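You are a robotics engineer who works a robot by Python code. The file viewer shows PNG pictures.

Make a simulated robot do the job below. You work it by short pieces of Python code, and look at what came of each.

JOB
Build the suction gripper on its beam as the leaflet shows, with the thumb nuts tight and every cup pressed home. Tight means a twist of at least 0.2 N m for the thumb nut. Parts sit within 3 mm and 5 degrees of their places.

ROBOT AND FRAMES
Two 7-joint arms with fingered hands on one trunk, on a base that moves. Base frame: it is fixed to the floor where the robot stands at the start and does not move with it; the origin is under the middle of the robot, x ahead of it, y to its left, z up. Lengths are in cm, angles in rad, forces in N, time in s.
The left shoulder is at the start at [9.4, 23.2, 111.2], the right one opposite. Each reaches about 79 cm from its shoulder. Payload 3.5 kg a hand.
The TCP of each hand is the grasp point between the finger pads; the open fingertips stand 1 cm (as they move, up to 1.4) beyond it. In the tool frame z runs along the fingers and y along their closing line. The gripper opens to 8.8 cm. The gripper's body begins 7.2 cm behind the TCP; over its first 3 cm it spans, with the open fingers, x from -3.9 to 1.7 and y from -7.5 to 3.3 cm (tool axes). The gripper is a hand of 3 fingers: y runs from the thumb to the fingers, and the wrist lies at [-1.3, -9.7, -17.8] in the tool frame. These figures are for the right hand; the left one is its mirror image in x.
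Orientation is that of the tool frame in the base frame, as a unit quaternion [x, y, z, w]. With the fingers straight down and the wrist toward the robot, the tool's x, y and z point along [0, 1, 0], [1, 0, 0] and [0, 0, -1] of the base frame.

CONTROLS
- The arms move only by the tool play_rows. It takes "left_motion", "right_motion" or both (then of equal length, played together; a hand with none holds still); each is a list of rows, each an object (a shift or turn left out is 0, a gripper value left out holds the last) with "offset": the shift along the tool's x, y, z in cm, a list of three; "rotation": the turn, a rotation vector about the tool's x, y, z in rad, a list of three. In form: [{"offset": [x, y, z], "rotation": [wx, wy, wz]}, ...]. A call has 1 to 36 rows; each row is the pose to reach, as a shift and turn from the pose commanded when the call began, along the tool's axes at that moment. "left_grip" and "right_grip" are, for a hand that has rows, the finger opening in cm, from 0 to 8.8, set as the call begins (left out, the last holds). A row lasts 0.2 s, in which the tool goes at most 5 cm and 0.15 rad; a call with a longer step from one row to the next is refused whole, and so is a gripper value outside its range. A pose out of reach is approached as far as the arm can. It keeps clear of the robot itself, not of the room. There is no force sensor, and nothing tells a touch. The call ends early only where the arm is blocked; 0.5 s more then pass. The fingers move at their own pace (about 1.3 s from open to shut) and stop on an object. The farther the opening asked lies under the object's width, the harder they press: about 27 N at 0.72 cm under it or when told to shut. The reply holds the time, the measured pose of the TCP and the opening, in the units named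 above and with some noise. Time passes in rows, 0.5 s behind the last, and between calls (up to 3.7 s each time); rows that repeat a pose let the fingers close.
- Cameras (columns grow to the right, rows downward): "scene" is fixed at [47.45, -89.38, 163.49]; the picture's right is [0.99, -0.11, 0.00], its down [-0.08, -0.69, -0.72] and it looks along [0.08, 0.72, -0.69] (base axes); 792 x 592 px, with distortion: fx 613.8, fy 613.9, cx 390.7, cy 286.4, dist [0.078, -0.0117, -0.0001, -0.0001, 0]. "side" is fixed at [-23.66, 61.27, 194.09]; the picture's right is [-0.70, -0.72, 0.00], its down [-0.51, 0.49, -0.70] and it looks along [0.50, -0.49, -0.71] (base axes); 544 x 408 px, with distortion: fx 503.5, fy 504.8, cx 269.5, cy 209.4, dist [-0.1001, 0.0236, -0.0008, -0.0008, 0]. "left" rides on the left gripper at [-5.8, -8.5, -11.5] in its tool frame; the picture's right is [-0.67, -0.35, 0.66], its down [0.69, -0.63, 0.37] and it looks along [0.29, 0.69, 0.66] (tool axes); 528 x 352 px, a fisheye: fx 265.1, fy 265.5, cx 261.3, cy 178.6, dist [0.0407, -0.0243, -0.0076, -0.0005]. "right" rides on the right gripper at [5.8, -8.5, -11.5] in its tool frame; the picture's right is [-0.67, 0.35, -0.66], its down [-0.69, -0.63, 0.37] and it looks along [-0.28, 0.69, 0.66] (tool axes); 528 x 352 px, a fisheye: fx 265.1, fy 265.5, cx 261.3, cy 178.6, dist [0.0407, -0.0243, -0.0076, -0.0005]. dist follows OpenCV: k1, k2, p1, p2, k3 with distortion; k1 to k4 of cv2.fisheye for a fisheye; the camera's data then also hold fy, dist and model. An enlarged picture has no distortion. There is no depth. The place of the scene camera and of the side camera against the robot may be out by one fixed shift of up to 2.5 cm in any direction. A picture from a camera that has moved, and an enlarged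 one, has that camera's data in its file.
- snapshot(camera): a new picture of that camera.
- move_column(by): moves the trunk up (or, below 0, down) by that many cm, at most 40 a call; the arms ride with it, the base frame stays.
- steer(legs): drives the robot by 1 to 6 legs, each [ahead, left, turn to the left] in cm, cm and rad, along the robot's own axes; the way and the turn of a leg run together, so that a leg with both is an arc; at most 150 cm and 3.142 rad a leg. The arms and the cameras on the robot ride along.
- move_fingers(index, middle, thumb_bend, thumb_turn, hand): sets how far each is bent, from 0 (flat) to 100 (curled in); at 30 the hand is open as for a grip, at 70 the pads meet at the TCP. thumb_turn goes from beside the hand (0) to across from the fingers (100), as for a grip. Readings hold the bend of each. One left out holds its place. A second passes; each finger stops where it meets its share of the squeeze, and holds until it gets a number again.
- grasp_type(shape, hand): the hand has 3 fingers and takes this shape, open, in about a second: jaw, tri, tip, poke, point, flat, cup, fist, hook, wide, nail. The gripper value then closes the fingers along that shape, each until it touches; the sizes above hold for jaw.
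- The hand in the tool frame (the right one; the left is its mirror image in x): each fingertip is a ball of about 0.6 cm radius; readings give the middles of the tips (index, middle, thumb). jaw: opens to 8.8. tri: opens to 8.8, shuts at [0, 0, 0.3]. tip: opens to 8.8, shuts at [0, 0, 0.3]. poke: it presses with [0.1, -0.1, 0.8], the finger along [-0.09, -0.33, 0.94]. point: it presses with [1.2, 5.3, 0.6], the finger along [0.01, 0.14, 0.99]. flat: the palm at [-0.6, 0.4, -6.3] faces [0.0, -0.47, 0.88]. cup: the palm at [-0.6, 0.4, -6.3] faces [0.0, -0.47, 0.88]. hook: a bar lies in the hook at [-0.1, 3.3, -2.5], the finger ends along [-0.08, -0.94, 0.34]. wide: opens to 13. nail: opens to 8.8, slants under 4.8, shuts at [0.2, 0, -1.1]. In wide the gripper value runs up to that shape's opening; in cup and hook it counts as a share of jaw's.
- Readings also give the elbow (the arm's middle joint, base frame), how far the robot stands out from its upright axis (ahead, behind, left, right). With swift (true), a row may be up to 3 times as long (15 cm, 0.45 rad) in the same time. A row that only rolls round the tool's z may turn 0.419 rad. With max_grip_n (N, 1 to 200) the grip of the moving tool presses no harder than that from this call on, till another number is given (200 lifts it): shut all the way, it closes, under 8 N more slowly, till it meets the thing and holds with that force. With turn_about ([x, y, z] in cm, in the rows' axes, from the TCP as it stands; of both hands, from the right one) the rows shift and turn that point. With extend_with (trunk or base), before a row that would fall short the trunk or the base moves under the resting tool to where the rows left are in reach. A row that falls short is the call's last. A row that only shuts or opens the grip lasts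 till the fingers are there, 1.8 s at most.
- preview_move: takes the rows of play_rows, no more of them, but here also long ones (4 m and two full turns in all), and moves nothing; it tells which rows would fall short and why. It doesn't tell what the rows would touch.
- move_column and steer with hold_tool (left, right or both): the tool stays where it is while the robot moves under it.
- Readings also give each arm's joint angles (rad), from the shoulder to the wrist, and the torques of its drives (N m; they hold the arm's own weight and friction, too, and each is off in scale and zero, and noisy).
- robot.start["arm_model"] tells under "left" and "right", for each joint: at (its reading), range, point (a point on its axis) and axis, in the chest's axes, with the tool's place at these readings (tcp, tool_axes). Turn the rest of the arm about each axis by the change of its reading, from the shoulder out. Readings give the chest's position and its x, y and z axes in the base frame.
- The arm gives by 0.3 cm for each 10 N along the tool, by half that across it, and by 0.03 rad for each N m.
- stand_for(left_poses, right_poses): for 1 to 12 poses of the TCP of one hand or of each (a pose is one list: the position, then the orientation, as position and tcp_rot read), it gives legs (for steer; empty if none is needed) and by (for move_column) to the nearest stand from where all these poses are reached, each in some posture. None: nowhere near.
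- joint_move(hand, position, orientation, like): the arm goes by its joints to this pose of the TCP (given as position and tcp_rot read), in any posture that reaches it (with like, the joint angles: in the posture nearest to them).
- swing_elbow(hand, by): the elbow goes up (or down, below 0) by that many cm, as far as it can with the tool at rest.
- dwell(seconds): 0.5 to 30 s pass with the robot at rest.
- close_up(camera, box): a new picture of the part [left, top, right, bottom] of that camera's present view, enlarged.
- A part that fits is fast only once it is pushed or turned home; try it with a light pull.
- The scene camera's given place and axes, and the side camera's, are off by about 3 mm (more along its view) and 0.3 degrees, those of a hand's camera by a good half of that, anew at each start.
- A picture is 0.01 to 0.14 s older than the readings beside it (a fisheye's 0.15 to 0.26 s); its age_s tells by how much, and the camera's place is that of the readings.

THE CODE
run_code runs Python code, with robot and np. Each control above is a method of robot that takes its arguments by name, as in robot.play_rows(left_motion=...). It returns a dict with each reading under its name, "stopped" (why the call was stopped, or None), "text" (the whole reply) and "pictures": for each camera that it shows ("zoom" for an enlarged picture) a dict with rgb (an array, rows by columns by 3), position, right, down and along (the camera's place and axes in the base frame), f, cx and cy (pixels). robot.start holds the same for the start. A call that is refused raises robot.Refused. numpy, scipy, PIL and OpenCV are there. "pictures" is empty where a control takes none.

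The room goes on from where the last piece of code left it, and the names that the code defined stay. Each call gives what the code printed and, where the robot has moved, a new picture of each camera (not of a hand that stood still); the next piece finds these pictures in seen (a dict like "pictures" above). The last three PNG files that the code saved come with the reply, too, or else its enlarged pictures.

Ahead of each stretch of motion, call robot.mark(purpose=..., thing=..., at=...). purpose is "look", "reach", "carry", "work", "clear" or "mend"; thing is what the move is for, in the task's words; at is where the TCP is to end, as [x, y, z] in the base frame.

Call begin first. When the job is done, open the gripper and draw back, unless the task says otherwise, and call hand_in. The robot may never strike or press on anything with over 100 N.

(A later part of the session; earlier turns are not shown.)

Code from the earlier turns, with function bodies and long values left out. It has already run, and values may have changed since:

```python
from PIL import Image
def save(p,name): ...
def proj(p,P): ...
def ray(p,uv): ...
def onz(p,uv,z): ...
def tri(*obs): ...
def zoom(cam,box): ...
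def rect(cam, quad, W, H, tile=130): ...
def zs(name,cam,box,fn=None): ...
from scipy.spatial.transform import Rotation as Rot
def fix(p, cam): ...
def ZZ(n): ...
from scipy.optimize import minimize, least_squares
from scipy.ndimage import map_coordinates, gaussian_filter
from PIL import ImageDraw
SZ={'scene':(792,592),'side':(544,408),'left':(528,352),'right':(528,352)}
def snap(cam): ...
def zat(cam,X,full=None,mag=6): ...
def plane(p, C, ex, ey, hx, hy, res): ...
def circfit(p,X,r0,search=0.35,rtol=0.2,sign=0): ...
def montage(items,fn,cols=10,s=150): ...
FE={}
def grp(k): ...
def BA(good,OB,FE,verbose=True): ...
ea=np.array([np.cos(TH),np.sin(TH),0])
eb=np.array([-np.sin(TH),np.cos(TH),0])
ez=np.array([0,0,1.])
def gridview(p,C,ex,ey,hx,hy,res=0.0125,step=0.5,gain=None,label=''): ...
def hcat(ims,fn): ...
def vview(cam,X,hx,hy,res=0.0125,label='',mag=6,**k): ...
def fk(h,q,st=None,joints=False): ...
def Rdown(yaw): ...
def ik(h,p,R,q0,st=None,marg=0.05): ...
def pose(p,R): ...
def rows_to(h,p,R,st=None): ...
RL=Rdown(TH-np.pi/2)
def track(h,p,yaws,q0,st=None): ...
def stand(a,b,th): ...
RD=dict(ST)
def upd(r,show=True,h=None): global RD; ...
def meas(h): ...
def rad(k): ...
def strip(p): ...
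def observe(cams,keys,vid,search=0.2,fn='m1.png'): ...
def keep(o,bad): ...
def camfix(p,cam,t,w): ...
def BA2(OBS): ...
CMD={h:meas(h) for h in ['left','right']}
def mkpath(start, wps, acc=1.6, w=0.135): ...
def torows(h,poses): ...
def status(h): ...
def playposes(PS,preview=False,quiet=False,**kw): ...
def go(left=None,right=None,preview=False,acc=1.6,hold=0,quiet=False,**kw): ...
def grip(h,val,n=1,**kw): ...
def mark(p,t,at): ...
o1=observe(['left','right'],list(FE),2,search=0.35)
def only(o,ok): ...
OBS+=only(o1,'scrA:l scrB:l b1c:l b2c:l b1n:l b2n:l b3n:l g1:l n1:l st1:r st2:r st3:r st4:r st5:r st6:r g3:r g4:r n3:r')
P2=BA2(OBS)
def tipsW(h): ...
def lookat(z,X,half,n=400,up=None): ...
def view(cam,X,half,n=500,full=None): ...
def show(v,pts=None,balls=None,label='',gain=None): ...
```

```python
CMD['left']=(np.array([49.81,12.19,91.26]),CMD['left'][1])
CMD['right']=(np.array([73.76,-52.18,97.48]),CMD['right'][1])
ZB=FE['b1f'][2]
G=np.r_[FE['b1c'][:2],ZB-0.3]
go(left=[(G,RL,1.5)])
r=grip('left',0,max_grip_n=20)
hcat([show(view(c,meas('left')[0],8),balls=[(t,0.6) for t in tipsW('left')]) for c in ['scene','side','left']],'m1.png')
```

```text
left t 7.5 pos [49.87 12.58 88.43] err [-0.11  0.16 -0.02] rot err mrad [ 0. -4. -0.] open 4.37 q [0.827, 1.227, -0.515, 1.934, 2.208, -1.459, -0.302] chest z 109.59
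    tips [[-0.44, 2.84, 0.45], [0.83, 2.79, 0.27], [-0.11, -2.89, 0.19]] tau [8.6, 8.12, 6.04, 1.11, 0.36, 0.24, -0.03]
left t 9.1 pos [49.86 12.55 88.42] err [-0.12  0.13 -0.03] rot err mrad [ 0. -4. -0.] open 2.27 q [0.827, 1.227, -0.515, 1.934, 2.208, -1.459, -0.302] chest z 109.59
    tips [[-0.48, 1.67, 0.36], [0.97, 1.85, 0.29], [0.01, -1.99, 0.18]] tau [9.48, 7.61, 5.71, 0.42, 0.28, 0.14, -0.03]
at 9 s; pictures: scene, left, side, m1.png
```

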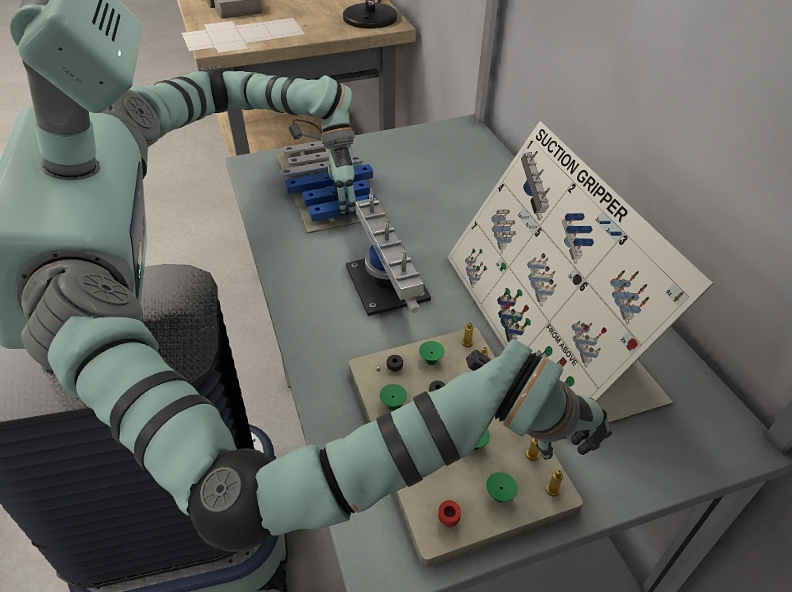

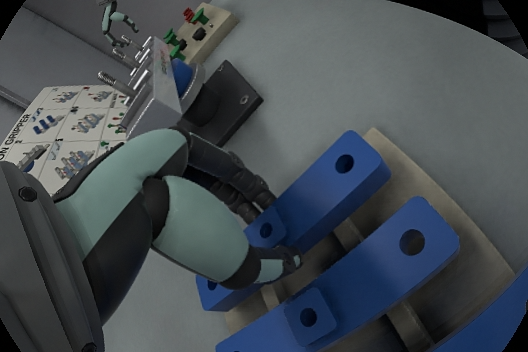

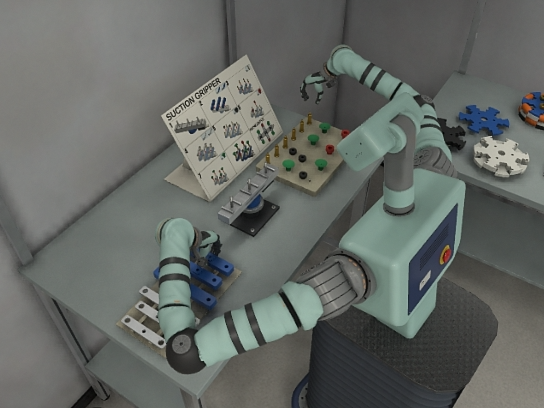

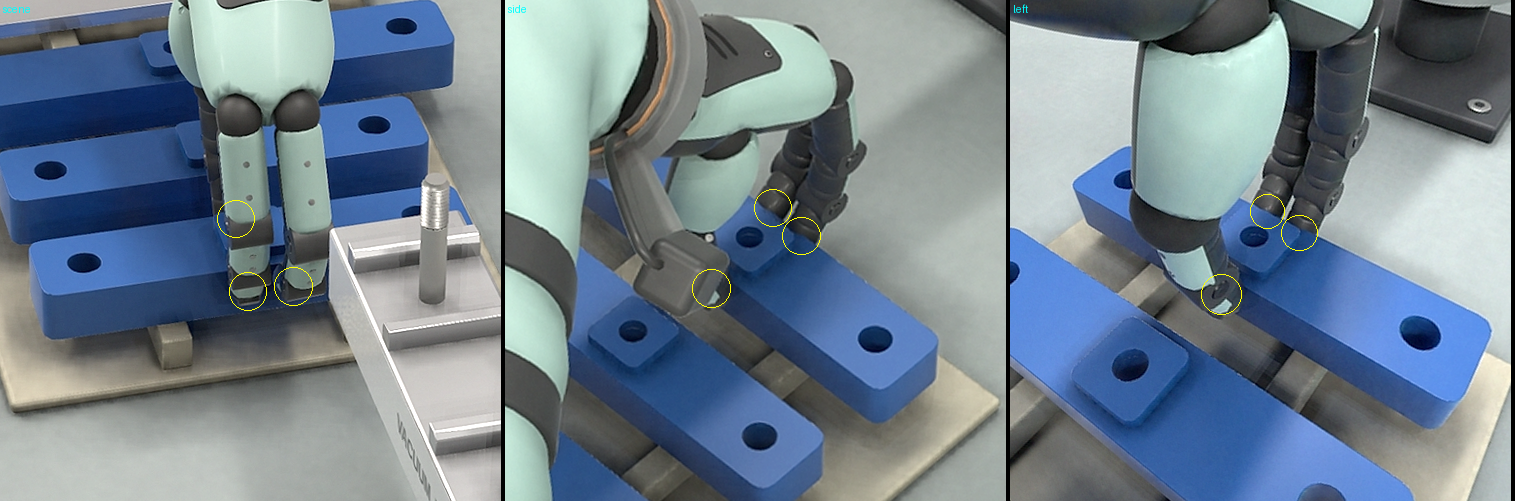

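```python
def circ(c,r,n=None):
    n=n or max(16,int(2*np.pi*r/0.1));t=np.arange(n)*2*np.pi/n
    return np.c_[c[0]+r*np.cos(t),c[1]+r*np.sin(t),np.full(n,c[2])],np.c_[-np.sin(t),np.cos(t),0*t]
def seg(a,b,st=0.2):
    a=np.array(a,float);b=np.array(b,float);L=np.linalg.norm(b-a);n=max(2,int(L/st));t=(np.arange(n)+.5)/n
    return a+np.outer(t,b-a),np.tile((b-a)/L,(n,1))
def rrect(hx,hy,r,z,st=0.25):
    E=[seg([-hx+r,s*hy,z],[hx-r,s*hy,z],st) for s in(-1,1)]+[seg([s*hx,-hy+r,z],[s*hx,hy-r,z],st*0.5) for s in(-1,1)]
    return E
def cat(E):return np.concatenate([e[0] for e in E]),np.concatenate([e[1] for e in E])
def inrr(P,hx,hy,r):
    q=np.maximum(np.abs(P[...,:2])-[hx-r,hy-r],0);return np.hypot(q[...,0],q[...,1])<r
def silh(c,r,z0,z1,o,st=0.08):
    d=np.array(o[:2])-c[:2];D=np.linalg.norm(d);d/=D;n=np.array([-d[1],d[0]]);s=min(r/D,0.99);E=[]
    for sg in(-1,1):
        q=np.array(c[:2])+r*(d*s+sg*n*np.sqrt(1-s*s));E.append(seg([*q,z0],[*q,z1],st))
    return E
class Bar:
    def __init__(s,L):
        s.L=L;s.hx=L+1.6;s.size=s.hx+1;s.c=np.array([0,0,1.]);s.E=cat(rrect(s.hx,1.5,.5,1.75)+rrect(s.hx,1.5,.5,0)+rrect(1.09,1.09,.3,2.15,0.15)+[circ([0,0,2.15],.44),circ([L,0,1.75],.53),circ([-L,0,1.75],.53)])
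    def edges(s,o):return s.E
    def inside(s,P):
        z=P[...,2];return (inrr(P,s.hx-.03,1.47,.5)&(z>.03)&(z<1.72))|(inrr(P,1.06,1.06,.3)&(z>1)&(z<2.12))
class Strip:
    def __init__(s,L):
        s.L=L;s.hx=L+1.36;s.size=s.hx+1;s.c=np.array([0,0,.3]);s.E=cat(rrect(s.hx,1.17,.5,.55)+rrect(s.hx,1.17,.5,0)+[circ([0,0,.55],.47),circ([L,0,.55],.73),circ([-L,0,.55],.73)])
    def edges(s,o):return s.E
    def inside(s,P):
        z=P[...,2];return inrr(P,s.hx-.03,1.14,.5)&(z>.03)&(z<.52)
class Beam:
    # origin on the top face at the middle stud; x = ea, y = eb
    size=13;c=np.array([0,0,1.])
    def edges(s,o):
        E=[seg([sx*1.9,-12.4,0],[sx*1.9,12.4,0],.4) for sx in(-1,1)]+[seg([-1.9,sy*12.4,0],[1.9,sy*12.4,0]) for sy in(-1,1)]
        for y in(-8.48,0,8.48):E+=silh(np.array([0,y]),.38,0.1,3.9,o)+[circ([0,y,4.1],.29)]
        return cat(E)
    def inside(s,P):
        x,y,z=P[...,0],P[...,1],P[...,2];yy=np.abs((y+4.24)%8.48-4.24)
        return (np.abs(y)<12.37)&(((np.abs(x)<1.87)&(((z<-.03)&(z>-2.5))|((z>=-.03)&(z<.65)&(yy>1.6)&(yy<2.1))))|((np.hypot(x,yy)<.34)&(z>0)&(z<4.0)))
def handcaps(h):
    # rough occluders of the fingers, as spheres (world)
    p,R=meas(h);T=np.array(RD[h+'_fingertips']);sg=1 if h=='right' else -1;S=[]
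    for i,t in enumerate(T):
        if i<2:ch=[t,t+[0,1.0,-1.3],np.array([t[0]*.5+sg*(.55 if i==0 else -.7),t[1]*.45+2.3,-3.3]),np.array([sg*(1 if i==0 else -1.3),1.6,-7.5])];rr=[.65,.8,.9,1]
        else:ch=[t,t+[0,-.7,-1.5],np.array([sg*.2,t[1]*.55-1.9,-4]),np.array([sg*.4,-3,-8])];rr=[.75,.85,1.1,1.9]
        for j in range(3):
            for f in np.linspace(0,1,6):S.append(np.r_[p+R@(ch[j]*(1-f)+ch[j+1]*f),rr[j]*(1-f)+rr[j+1]*f])
    return np.array(S)
def vispts(ob,v,objs,occ):
    m,p,R=ob['m'],ob['p'],ob['R'];o=v['position'];Pl,Tl=m.edges(R.T@(o-p));P=Pl@R.T+p
    uv=proj(v,P);n=v['rgb'].shape[0];ok=(uv.min(1)>8)&(uv.max(1)<n-8)
    d=o-P;d/=np.linalg.norm(d,axis=1,keepdims=True);ts=np.r_[np.arange(.04,1,.04),np.arange(1,9,.15)]
    for q in objs:
        Q=(P[:,None]+d[:,None]*ts[None,:,None]-q['p'])@q['R'];ok&=~q['m'].inside(Q).any(1)
    if occ is not None and len(occ):
        e=occ[None,:,:3]-P[:,None];t=np.maximum((e*d[:,None]).sum(-1),0);ok&=~(np.linalg.norm(e-t[...,None]*d[:,None],axis=-1)<occ[:,3]).any(1)
    return Pl[ok],Tl[ok]
def prep(v):
    if 'g' not in v:
        f=np.sqrt(v['rgb'].astype(np.float32)+4);v['g']=np.stack([gaussian_filter(f[...,i],1.2) for i in range(3)],-1);v['valid']=v['rgb'].max(-1)>0
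    return v
def efit(objs,views,occ=None,ranges=(0.5,0.35,0.2,0.12,0.08,0.06),campr=(0.1,0.003),verbose=True):
    # objs: dicts m,p,R,free (None or 6 prior sigmas). Hand cameras get one pose nuisance each.
    views=[prep(dict(v)) for v in views if v is not None];fr=[o for o in objs if o.get('free') is not None]
    hc=sorted({v['cam'] for v in views if v['cam'][0]!='s'});x=np.zeros(6*len(fr)+6*len(hc));base=[(o['p'].copy(),o['R'].copy()) for o in fr]
    vb=[(v['position'].copy(),np.array([v['right'],v['down'],v['along']])) for v in views];tc={h:meas(h)[0] for h in hc}
    def setx(x):
        for i,o in enumerate(fr):
            c=base[i][1]@o['m'].c;o['R']=Rot.from_rotvec(x[6*i+3:6*i+6]).as_matrix()@base[i][1];o['p']=base[i][0]+c+x[6*i:6*i+3]-o['R']@o['m'].c
        for v,(o,A) in zip(views,vb):
            if v['cam'] in hc:
                n=x[6*len(fr)+6*hc.index(v['cam']):][:6];R2=Rot.from_rotvec(n[3:]).as_matrix();t=tc[v['cam']]
                v['position']=t+R2@(o-t)+n[:3];v['right'],v['down'],v['along']=A@R2.T
    pri=np.r_[np.ravel([o['free'] for o in fr]),np.tile([campr[0]]*3+[campr[1]]*3,len(hc))]
    for rg in ranges:
        M=[]
        for v in views:
            for ob in objs:
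                if ob.get('noedge') or v['cam'] in ob.get('skip',()):continue
                Pl,Tl=vispts(ob,v,objs,occ)
                if len(Pl)<3:continue
                P=Pl@ob['R'].T+ob['p'];u=proj(v,P);t=proj(v,P+0.02*Tl@ob['R'].T)-u;t/=np.maximum(np.linalg.norm(t,axis=1,keepdims=True),1e-9);nn=np.c_[-t[:,1],t[:,0]]
                ppc=v['f']/np.mean((P-v['position'])@v['along']);K=max(3,int(rg*ppc*2));s=np.arange(-K-2,K+3)*0.5
                pr=0
                for tt in(-1.5,0,1.5):
                    q=u[:,None]+nn[:,None]*s[None,:,None]+t[:,None]*tt
                    pr=pr+np.stack([map_coordinates(v['g'][...,i],[q[...,1],q[...,0]],order=1,mode='nearest') for i in range(3)],-1)/3
                g=np.linalg.norm(pr[:,2:]-pr[:,:-2],axis=-1);s=s[1:-1]
                pk=(g[:,1:-1]>=g[:,2:])&(g[:,1:-1]>g[:,:-2]);sc_=np.sqrt(g[:,1:-1])*pk*np.exp(-0.5*(s[1:-1]/(rg*ppc*0.8))**2);j=sc_.argmax(1)+1;ii=np.arange(len(j))
                a,b,c=g[ii,j-1],g[ii,j],g[ii,j+1];off=s[j]+0.5*np.clip(0.5*(a-c)/np.minimum(a-2*b+c,-1e-9),-1,1)
                ok=(sc_.max(1)>0)&(b>0.07);w=np.clip(b/0.3,0,1)
                M.append((v,ob,Pl[ok],(u+nn*off[:,None])[ok],nn[ok],w[ok],ppc))
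        sig=max(rg/5,0.015)
        def res(x):
            setx(x);r=np.concatenate([((proj(v,Pl@ob['R'].T+ob['p'])-u)*nn).sum(1)/ppc/sig for v,ob,Pl,u,nn,w,ppc in M]);w=np.concatenate([m[5] for m in M])
            return np.r_[np.sign(r)*np.sqrt(np.log1p(r*r))*w*0.5,x/pri]
        o=least_squares(res,x,max_nfev=25,x_scale=np.tile([1,1,1,.2,.2,.2],len(x)//6));x=o.x;res(x)
    sd=np.sqrt(np.diag(np.linalg.inv(o.jac.T@o.jac)))
    for i,ob in enumerate(fr):ob['sd']=sd[6*i:6*i+6]
    for v in views:v['pts']=np.zeros((0,3))
    st=[]
    for v,ob,Pl,u,nn,w,ppc in M:
        P=Pl@ob['R'].T+ob['p'];e=np.abs(((proj(v,P)-u)*nn).sum(1))/ppc;st.append(f"{v['cam']}/{type(ob['m']).__name__}:{(e<0.03).sum()}/{len(e)}")
    for v in views:
        for ob in objs:
            if not ob.get('noedge'):v['pts']=np.r_[v['pts'],vispts(ob,v,objs,occ)[0]@ob['R'].T+ob['p']]
    if verbose:
        print(' '.join(st))
        for i,h in enumerate(hc):print('  cam',h,'nuis',x[6*len(fr)+6*i:][:3],(x[6*len(fr)+6*i+3:][:3]*1000).round(1))
    return views,{h:x[6*len(fr)+6*i:][:6] for i,h in enumerate(hc)}
RB=np.array([ea,eb,ez]).T
def rz(a):return Rot.from_euler('z',a).as_matrix()
def ang(R):return np.degrees(Rot.from_matrix(RB.T@R).as_rotvec()).round(2)
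BEAM={'m':Beam(),'p':FE['stud2']-[0,0,4.1],'R':RB.copy()}
b=dict(BEAM,free=[.3,.3,.3,.02,.02,.02])
vs,_=efit([b],[view(c,BEAM['p']+k*8.48*eb+[0,0,1.5],5) for c in['scene','side'] for k in(-1,0,1)],ranges=(0.15,0.1,0.06,0.06))
print(b['p'],BEAM['p'],ang(b['R']),b['sd'])
hcat([show(v,v['pts']) for v in vs[:3]],'m2.png');hcat([show(v,v['pts']) for v in vs[3:]],'m3.png')
bar={'m':Bar(5.5),'p':FE['b1c']-[0,0,2.15],'R':rz(0.09)@RB,'free':[.5,.5,.3,.1,.1,.2]}
vs,_=efit([bar],[view(c,bar['p']+[0,0,1],8,700) for c in['scene','side','left']],handcaps('left'))
print(bar['p'],ang(bar['R']),bar['sd']);hcat([show(v,v['pts']) for v in vs],'m1.png')
```

```text
scene/Beam:201/218 scene/Beam:218/276 scene/Beam:167/233 side/Beam:157/203 side/Beam:171/198 side/Beam:187/198
[56.676 -8.08  95.708] [56.661 -8.054 95.736] [-0.11  0.34 -0.05] [0.002 0.003 0.005 0.001 0.001 0.   ]
scene/Bar:80/140 side/Bar:99/154 left/Bar:65/104
  cam left nuis [ 0.032 -0.036 -0.042] [-0.3  0.7 -0.5]
[49.99  12.515 86.997] [2.61 0.22 6.89] [0.008 0.01  0.009 0.008 0.003 0.002]
at 9 s; pictures: m2.png, m3.png
```

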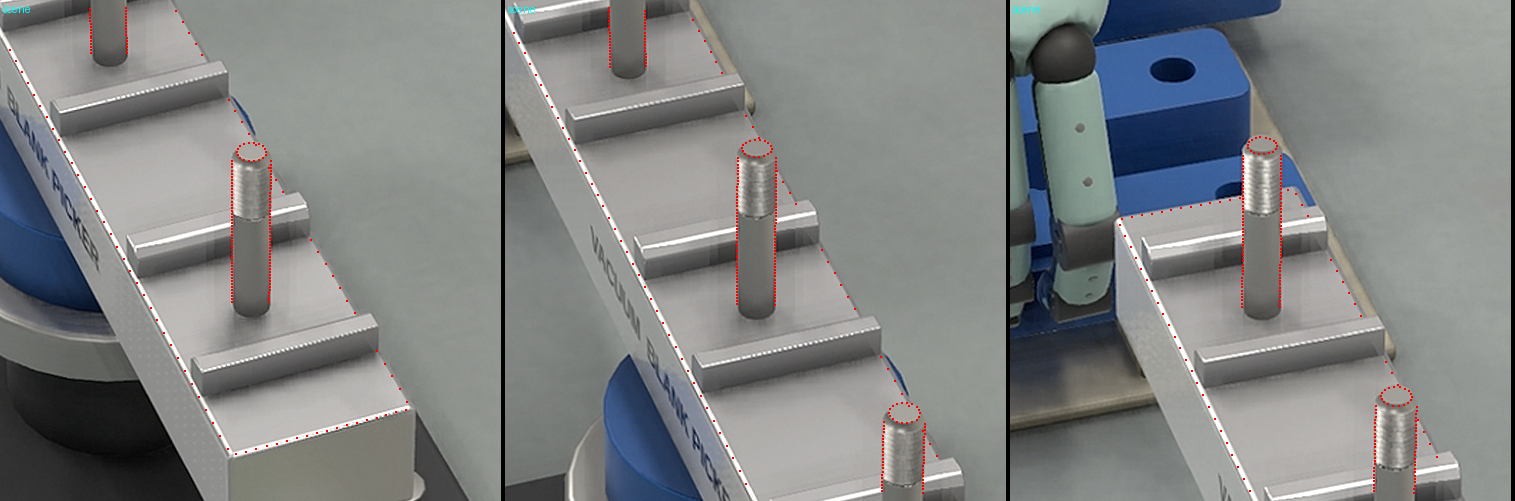

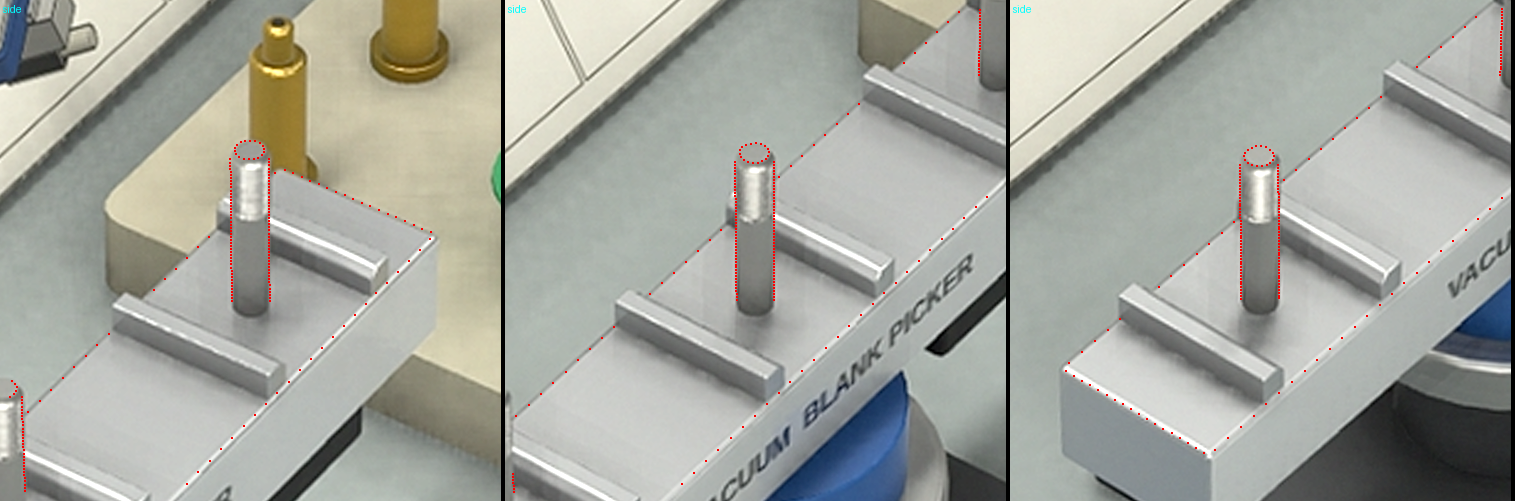

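View /workdir/runs/start0/m1.png

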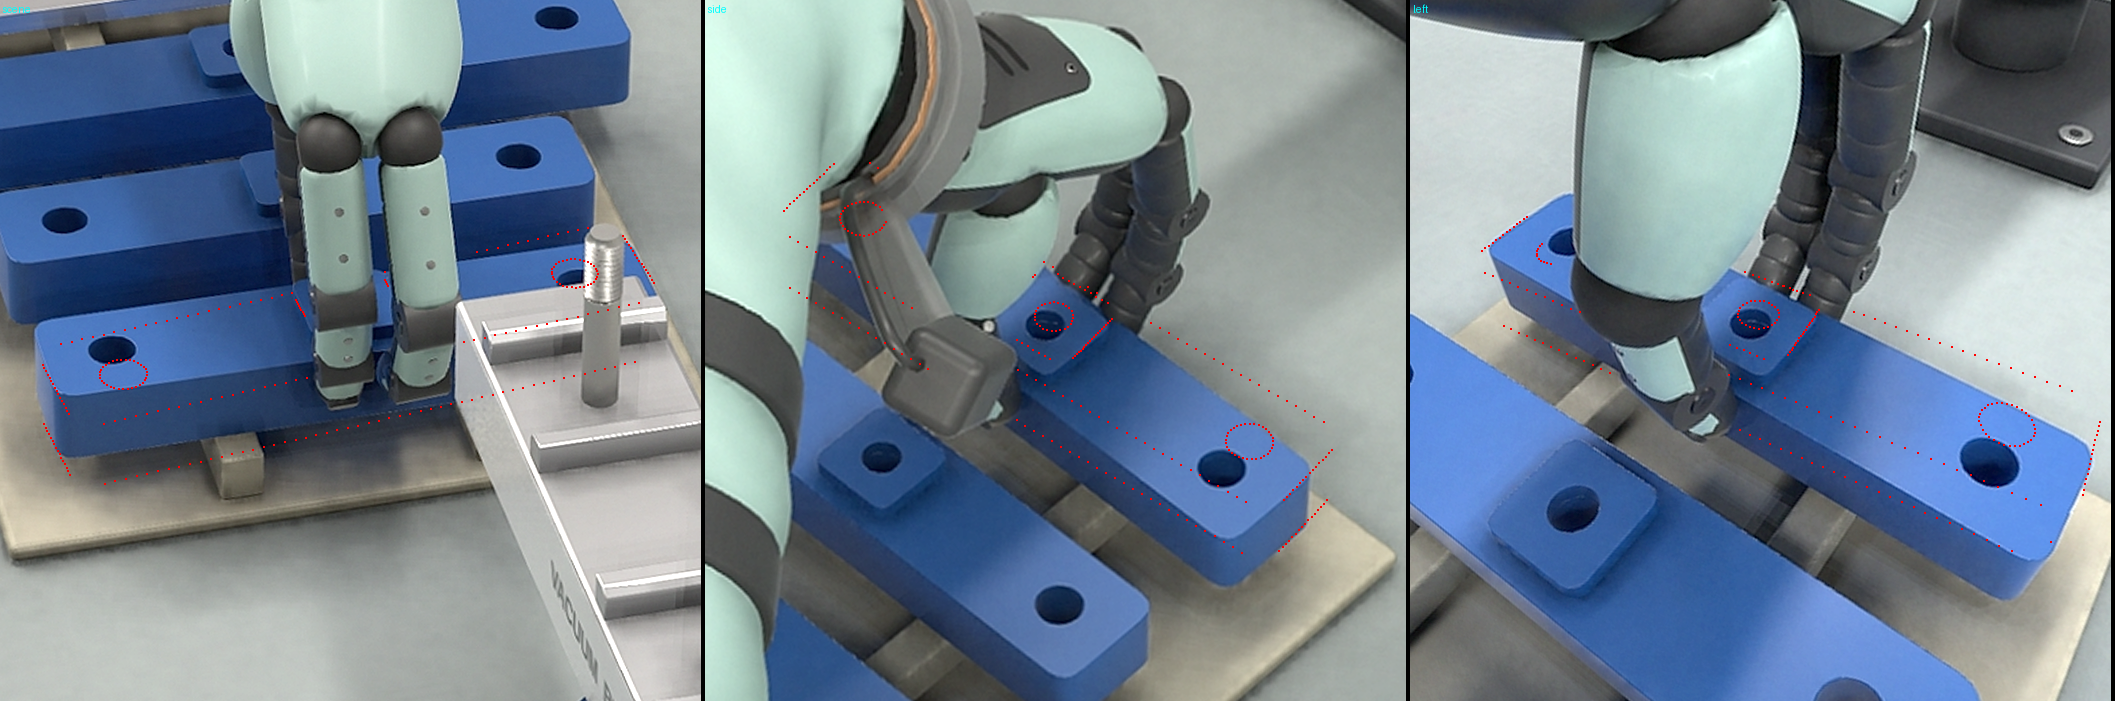

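```python
import os,itertools
def efit(objs,views,occ=None,ranges=(0.5,0.35,0.2,0.12,0.08,0.06),campr=(0.1,0.003),verbose=True,thr=0.2):
    views=[prep(dict(v)) if 'g' not in v else dict(v) for v in views if v is not None];fr=[o for o in objs if o.get('free') is not None]
    hc=sorted({v['cam'] for v in views if v['cam'][0]!='s'});x=np.zeros(6*len(fr)+6*len(hc));base=[(o['p'].copy(),o['R'].copy()) for o in fr]
    vb=[(v['position'].copy(),np.array([v['right'],v['down'],v['along']])) for v in views];tc={h:meas(h)[0] for h in hc}
    def setx(x):
        for i,o in enumerate(fr):
            c=base[i][1]@o['m'].c;o['R']=Rot.from_rotvec(x[6*i+3:6*i+6]).as_matrix()@base[i][1];o['p']=base[i][0]+c+x[6*i:6*i+3]-o['R']@o['m'].c
        for v,(o,A) in zip(views,vb):
            if v['cam'] in hc:
                n=x[6*len(fr)+6*hc.index(v['cam']):][:6];R2=Rot.from_rotvec(n[3:]).as_matrix();t=tc[v['cam']]
                v['position']=t+R2@(o-t)+n[:3];v['right'],v['down'],v['along']=A@R2.T
    pri=np.r_[np.ravel([o['free'] for o in fr]),np.tile([campr[0]]*3+[campr[1]]*3,len(hc))]
    for rg in ranges:
        M=[]
        for v in views:
            for ob in objs:
                if ob.get('noedge') or v['cam'] in ob.get('skip',()):continue
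                Pl,Tl=vispts(ob,v,objs,occ)
                if len(Pl)<3:continue
                P=Pl@ob['R'].T+ob['p'];u=proj(v,P);t=proj(v,P+0.02*Tl@ob['R'].T)-u;t/=np.maximum(np.linalg.norm(t,axis=1,keepdims=True),1e-9);nn=np.c_[-t[:,1],t[:,0]]
                ppc=v['f']/np.mean((P-v['position'])@v['along']);r_=rg if ob.get('free') is not None else min(rg,0.12 if v['cam'][0]=='s' else 0.3);K=max(3,int(r_*ppc*2));s=np.arange(-K-2,K+3)*0.5
                pr=0
                for tt in(-2,0,2):
                    q=u[:,None]+nn[:,None]*s[None,:,None]+t[:,None]*tt
                    pr=pr+np.stack([map_coordinates(v['g'][...,i],[q[...,1],q[...,0]],order=1,mode='nearest') for i in range(3)],-1)/3
                g=np.linalg.norm(pr[:,2:]-pr[:,:-2],axis=-1)*max(1,ppc/45);s=s[1:-1]
                pk=(g[:,1:-1]>=g[:,2:])&(g[:,1:-1]>g[:,:-2])&(g[:,1:-1]>thr);sc_=np.tanh(g[:,1:-1]/0.8)*pk*np.exp(-0.5*(s[1:-1]/(r_*ppc))**2);j=sc_.argmax(1)+1;ii=np.arange(len(j))
                a,b,c=g[ii,j-1],g[ii,j],g[ii,j+1];off=s[j]+0.5*np.clip(0.5*(a-c)/np.minimum(a-2*b+c,-1e-9),-1,1)
                ok=sc_.max(1)>0;w=np.clip(b/0.5,0,1)
                M.append((v,ob,Pl[ok],(u+nn*off[:,None])[ok],nn[ok],w[ok],ppc,len(Pl)))
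        M=[m for m in M if len(m[2])];sig=max(rg/5,0.015);w=np.concatenate([m[5] for m in M])
        def res(x):
            setx(x);r=np.concatenate([((proj(v,Pl@ob['R'].T+ob['p'])-u)*nn).sum(1)/ppc/sig for v,ob,Pl,u,nn,_,ppc,_ in M])
            return np.r_[np.sign(r)*np.sqrt(np.log1p(r*r))*w*0.5,x/pri]
        o=least_squares(res,x,max_nfev=25,x_scale=np.tile([1,1,1,.2,.2,.2],len(x)//6));x=o.x;res(x)
    sd=np.sqrt(np.diag(np.linalg.inv(o.jac.T@o.jac)))
    for i,ob in enumerate(fr):ob['sd']=sd[6*i:6*i+6];ob['score']=0
    st=[]
    for v,ob,Pl,u,nn,w,ppc,n in M:
        P=Pl@ob['R'].T+ob['p'];e=np.abs(((proj(v,P)-u)*nn).sum(1))/ppc;st.append(f"{v['cam']}/{type(ob['m']).__name__}:{(e<0.03).sum()}/{n}")
        if ob.get('free') is not None:ob['score']+=(w*(e<0.03)).sum()
    for v in views:
        v['pts']=np.concatenate([vispts(ob,v,objs,occ)[0]@ob['R'].T+ob['p'] for ob in objs if not ob.get('noedge')])
    if verbose:
        print(' '.join(st))
        for i,h in enumerate(hc):print('  cam',h,'nuis',x[6*len(fr)+6*i:][:3],(x[6*len(fr)+6*i+3:][:3]*1000).round(1))
    return views,{h:x[6*len(fr)+6*i:][:6] for i,h in enumerate(hc)}
_n=itertools.count()
def out(ims,w=1800):
    fn=f'v{next(_n)}.png';M=hcat(ims,fn)
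    if M.size[0]>w:M.resize((w,int(M.size[1]*w/M.size[0])),Image.LANCZOS).save(fn)
BEAM['p']=np.array([56.668,-8.066,95.72])
bar={'m':Bar(5.5),'p':FE['b1c']-[0,0,2.15],'R':RB.copy(),'free':[.5,.5,.3,.1,.1,.2]}
vs,_=efit([bar],[view(c,bar['p']+[0,0,1],8,700) for c in['scene','side','left']],handcaps('left'))
print(bar['p'],ang(bar['R']),bar['sd']);out([show(v,v['pts']) for v in vs])
```

```text
scene/Bar:189/259 side/Bar:220/281 left/Bar:218/226
  cam left nuis [ 0.001 -0.002  0.003] [-1.7  0.9  1. ]
[49.936 12.732 86.997] [ 0.09 -0.01 -0.32] [0.004 0.004 0.004 0.002 0.001 0.001]
at 9 s; pictures: v0.png
```

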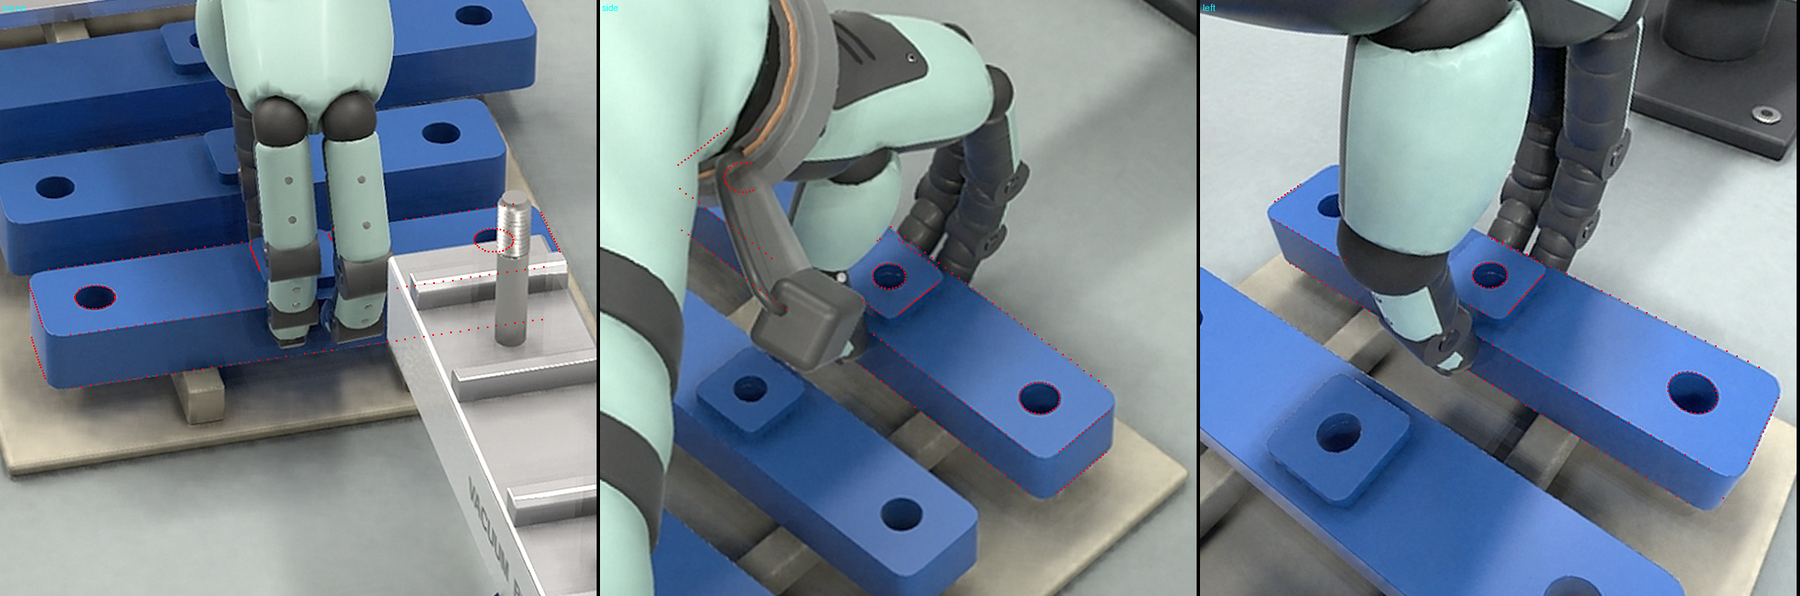

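```python
def studp(i):return BEAM['p']+(2-i)*8.48*eb      # foot of stud i (1 = left)
HELD={}
def hold(h,ob,nu=None):
    p,R=CMD[h];HELD[h]=(ob['m'],R.T@(ob['p']-p),R.T@ob['R'])
def tcp_for(h,p,R):
    m,pl,Rl=HELD[h];Rt=R@Rl.T;return p-Rt@pl,Rt
def heldob(h,free=(.3,.3,.3,.1,.1,.1)):
    m,pl,Rl=HELD[h];p,R=CMD[h];return {'m':m,'p':p+R@pl,'R':R@Rl,'free':list(free)}
def loc(X,O):return (RB.T@(np.array(X)-O)).round(3)
hold('left',bar)
pT,RT=tcp_for('left',studp(3)+[0,0,4.8],RB)
p0=CMD['left'][0]
mark('carry','short blue arm',pT-[0,0,4.7])
go(left=[(p0+[0,0,16.5],CMD['left'][1],4,6),(pT+[0,0,3],RT,4.5,3),(pT,RT,1.5)])
def lookfit(h,extra=(),cams=None,half=None,n=700,ranges=(0.5,0.35,0.2,0.12,0.08,0.06),ob=None,pic=True,dz=-1,**k):
    ob=ob or heldob(h);half=half or ob['m'].size;C=ob['p']+ob['R']@ob['m'].c+[0,0,dz]
    V=[view(c,C,half,n) for c in cams or ['scene','side',h]]
    vs,nu=efit([ob,BEAM]+list(extra),V,handcaps(h),ranges=ranges,**k)
    if pic:out([show(v,v['pts']) for v in vs])
    return ob,nu
bar,nu=lookfit('left');print(loc(bar['p'],studp(3)),ang(bar['R']),bar['sd'])
```

```text
left t 12.9 pos [ 58.76 -16.53 101.97] err [ 0.16  0.11 -0.  ] rot err mrad [ 2. -4. -6.] open 2.22 q [1.674, 0.532, -0.888, 1.443, 2.063, -1.543, 0.239] chest z 109.36
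    tips [[-0.48, 1.67, 0.36], [0.92, 1.79, 0.28], [0.01, -1.99, 0.18]] tau [15.26, 3.97, 6.49, 0.45, 0.26, 0.35, 0.02]
scene/Bar:244/256 scene/Beam:254/390 side/Bar:272/307 side/Beam:152/221 left/Bar:218/234 left/Beam:133/151
  cam left nuis [-0.131  0.17   0.005] [-2.7 -0.1  2.9]
[0.14  0.069 4.759] [ 0.08 -0.86 -0.51] [0.003 0.003 0.003 0.002 0.001 0.001]
at 13 s; pictures: scene, left, side, v1.png
```

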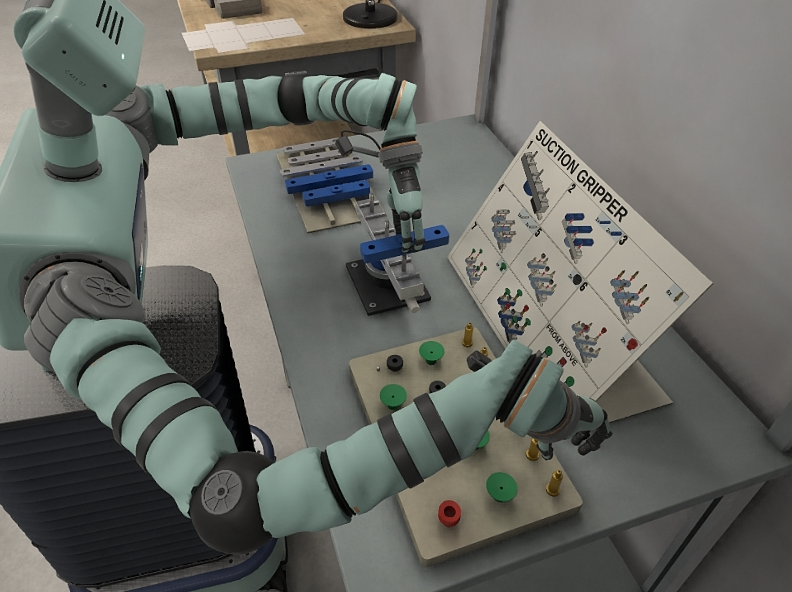

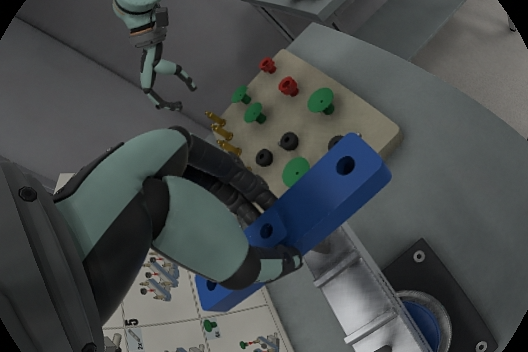

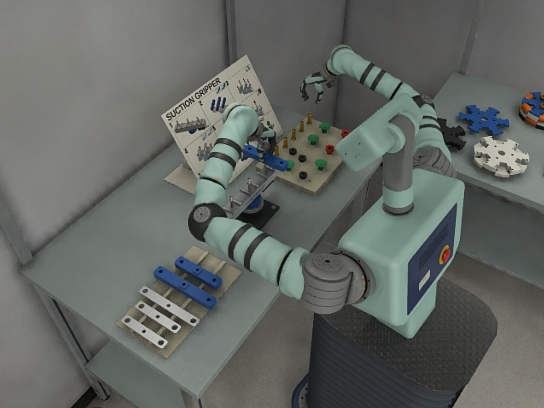

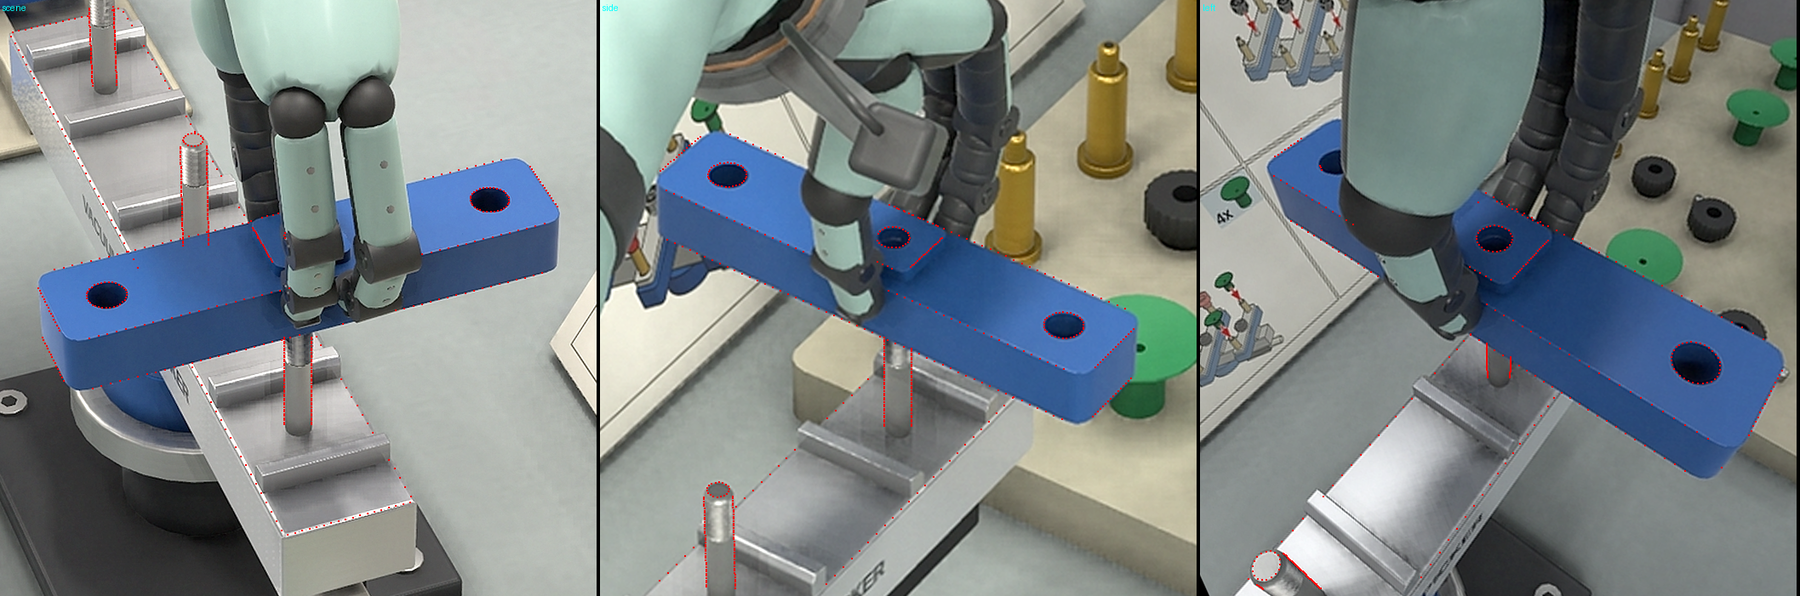

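```python
hold('left',bar)
pT,RT=tcp_for('left',studp(3)+[0,0,4.25],RB)
go(left=[(pT,RT,0.6)])
bar,nu=lookfit('left',pic=False,ranges=(0.25,0.12,0.08,0.06));print(loc(bar['p'],studp(3)),ang(bar['R']))
```

```text
left t 13.6 pos [ 58.56 -16.45 101.49] err [0.06 0.28 0.03] rot err mrad [-1. -5. -3.] open 2.17 q [1.66, 0.534, -0.89, 1.452, 2.056, -1.532, 0.244] chest z 109.36
    tips [[-0.34, 1.69, 0.36], [0.92, 1.79, 0.28], [0.01, -1.99, 0.18]] tau [15.43, 4.46, 6.39, 0.6, 0.29, 0.34, 0.04]
scene/Bar:248/262 scene/Beam:239/345 side/Bar:280/304 side/Beam:154/222 left/Bar:223/235 left/Beam:88/130
  cam left nuis [-0.094  0.081  0.055] [-4.4 -4.1  0.3]
[0.063 0.105 4.211] [-0.18 -0.12  0.35]
at 14 s; pictures: scene, left, side, 367_zoom.png, 369_zoom.png, 371_zoom.png
```

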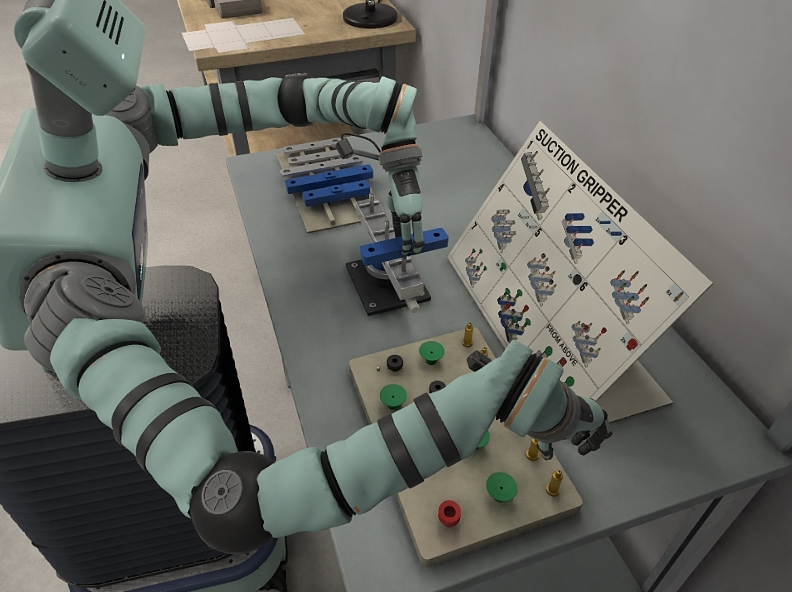

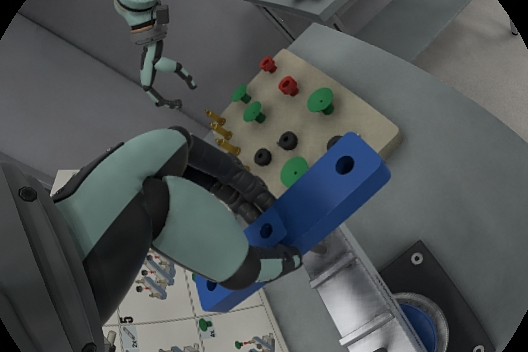

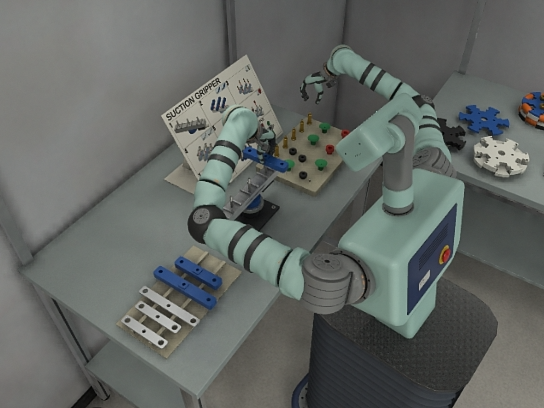

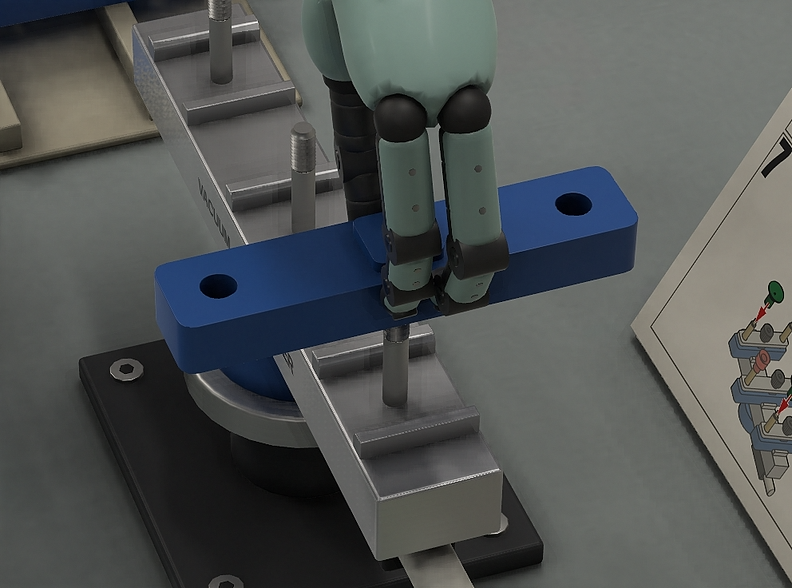

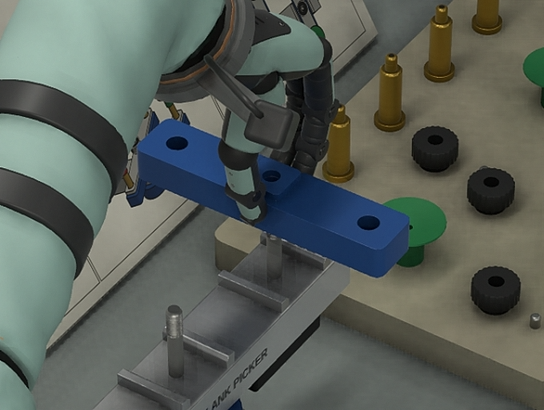

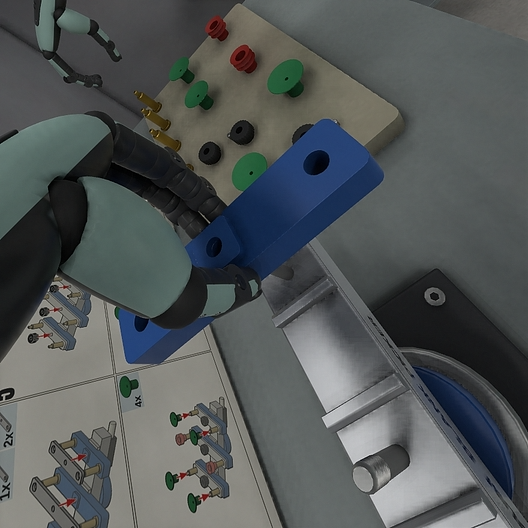

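```python
hold('left',bar)
pT,RT=tcp_for('left',studp(3)+[0,0,4.15],RB)
go(left=[(pT,RT,0.3),(pT-[0,0,0.85],RT,0.5)])
def lookfit(h,extra=(),cams=None,half=None,n=700,ranges=(0.4,0.25,0.12,0.08,0.06),ob=None,pic=1200,dz=-1,**k):
    ob=ob or heldob(h);half=half or ob['m'].size;C=ob['p']+ob['R']@ob['m'].c+[0,0,dz]
    V=[view(c,C,half,n) for c in cams or ['scene','side',h]]
    vs,nu=efit([ob,BEAM]+list(extra),V,handcaps(h),ranges=ranges,**k)
    if pic:out([show(v,v['pts']) for v in vs],pic)
    return ob,nu
bar,nu=lookfit('left');print(loc(bar['p'],studp(3)),ang(bar['R']))
```

```text
left t 14.5 pos [ 58.51 -16.62 100.47] err [ 0.04  0.23 -0.08] rot err mrad [-3.  3.  1.] open 2.17 q [1.648, 0.527, -0.895, 1.45, 2.049, -1.525, 0.241] chest z 109.36
    tips [[-0.34, 1.69, 0.36], [0.92, 1.79, 0.28], [0.01, -1.99, 0.18]] tau [15.16, 3.51, 6.65, 0.53, 0.32, 0.35, 0.04]
scene/Bar:247/254 scene/Beam:184/279 side/Bar:280/301 side/Beam:136/207 left/Bar:176/231 left/Beam:123/131
  cam left nuis [-0.047  0.132  0.152] [-1. -3. -5.]
[-0.031 -0.005  3.367] [0.08 0.42 0.37]
at 15 s; pictures: scene, left, side, v2.png
```

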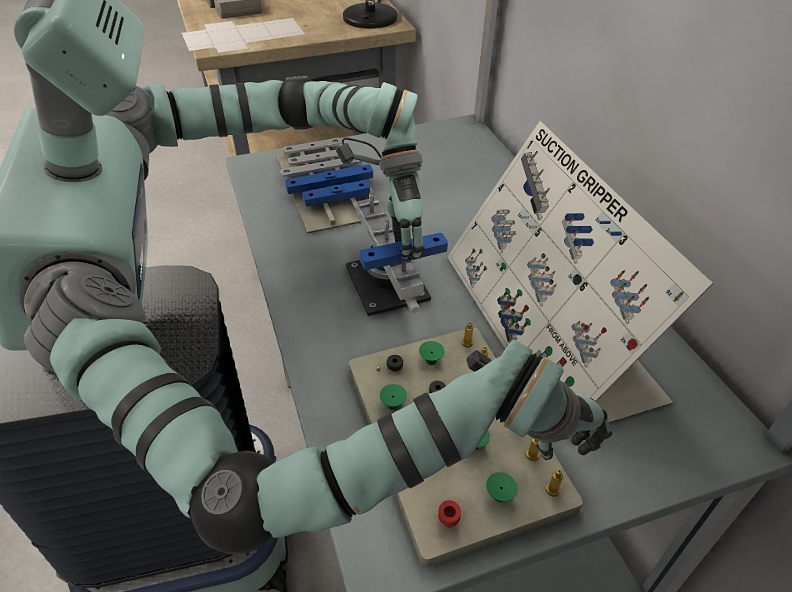

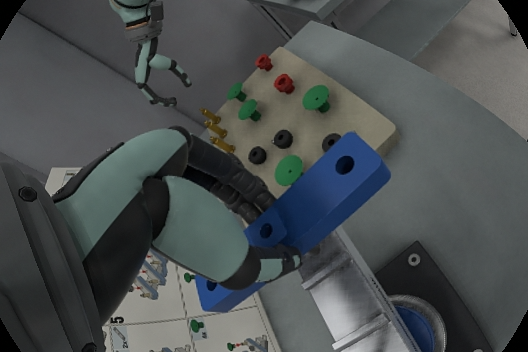

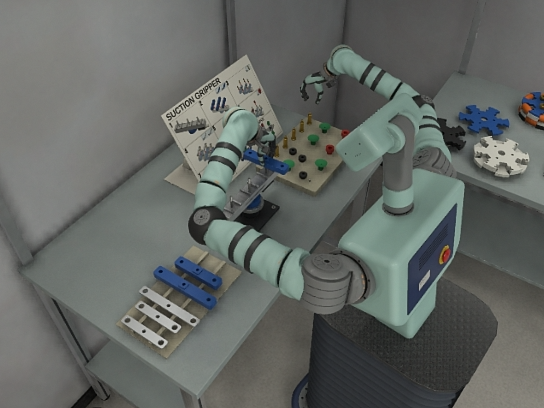

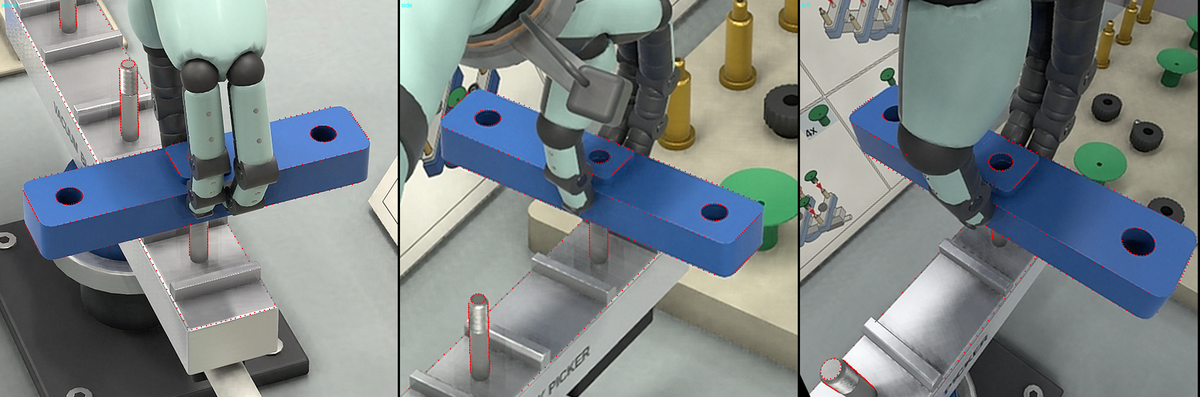

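```python
hold('left',bar)
pT,RT=tcp_for('left',studp(3)+[0,0,0.15],RB)
go(left=[(pT,RT,0.9)])
bar,nu=lookfit('left',dz=0);print(loc(bar['p'],studp(3)),ang(bar['R']))
```

```text
left t 16.0 pos [ 58.63 -16.67  97.37] err [0.15 0.17 0.04] rot err mrad [-2.  2.  2.] open 2.14 q [1.581, 0.515, -0.909, 1.473, 1.979, -1.48, 0.204] chest z 109.36
    tips [[-0.34, 1.69, 0.36], [0.92, 1.79, 0.28], [0.01, -1.99, 0.18]] tau [14.77, 4.37, 6.55, 1.04, 0.22, 0.43, 0.07]
scene/Bar:243/251 scene/Beam:78/143 side/Bar:249/275 side/Beam:127/195 left/Bar:204/217 left/Beam:153/159
  cam left nuis [-0.188  0.116  0.082] [-0.2 -1.  -2.7]
[-0.028 -0.047  0.161] [ 0.09  0.74 -0.04]
at 16 s; pictures: scene, left, side, v3.png
```

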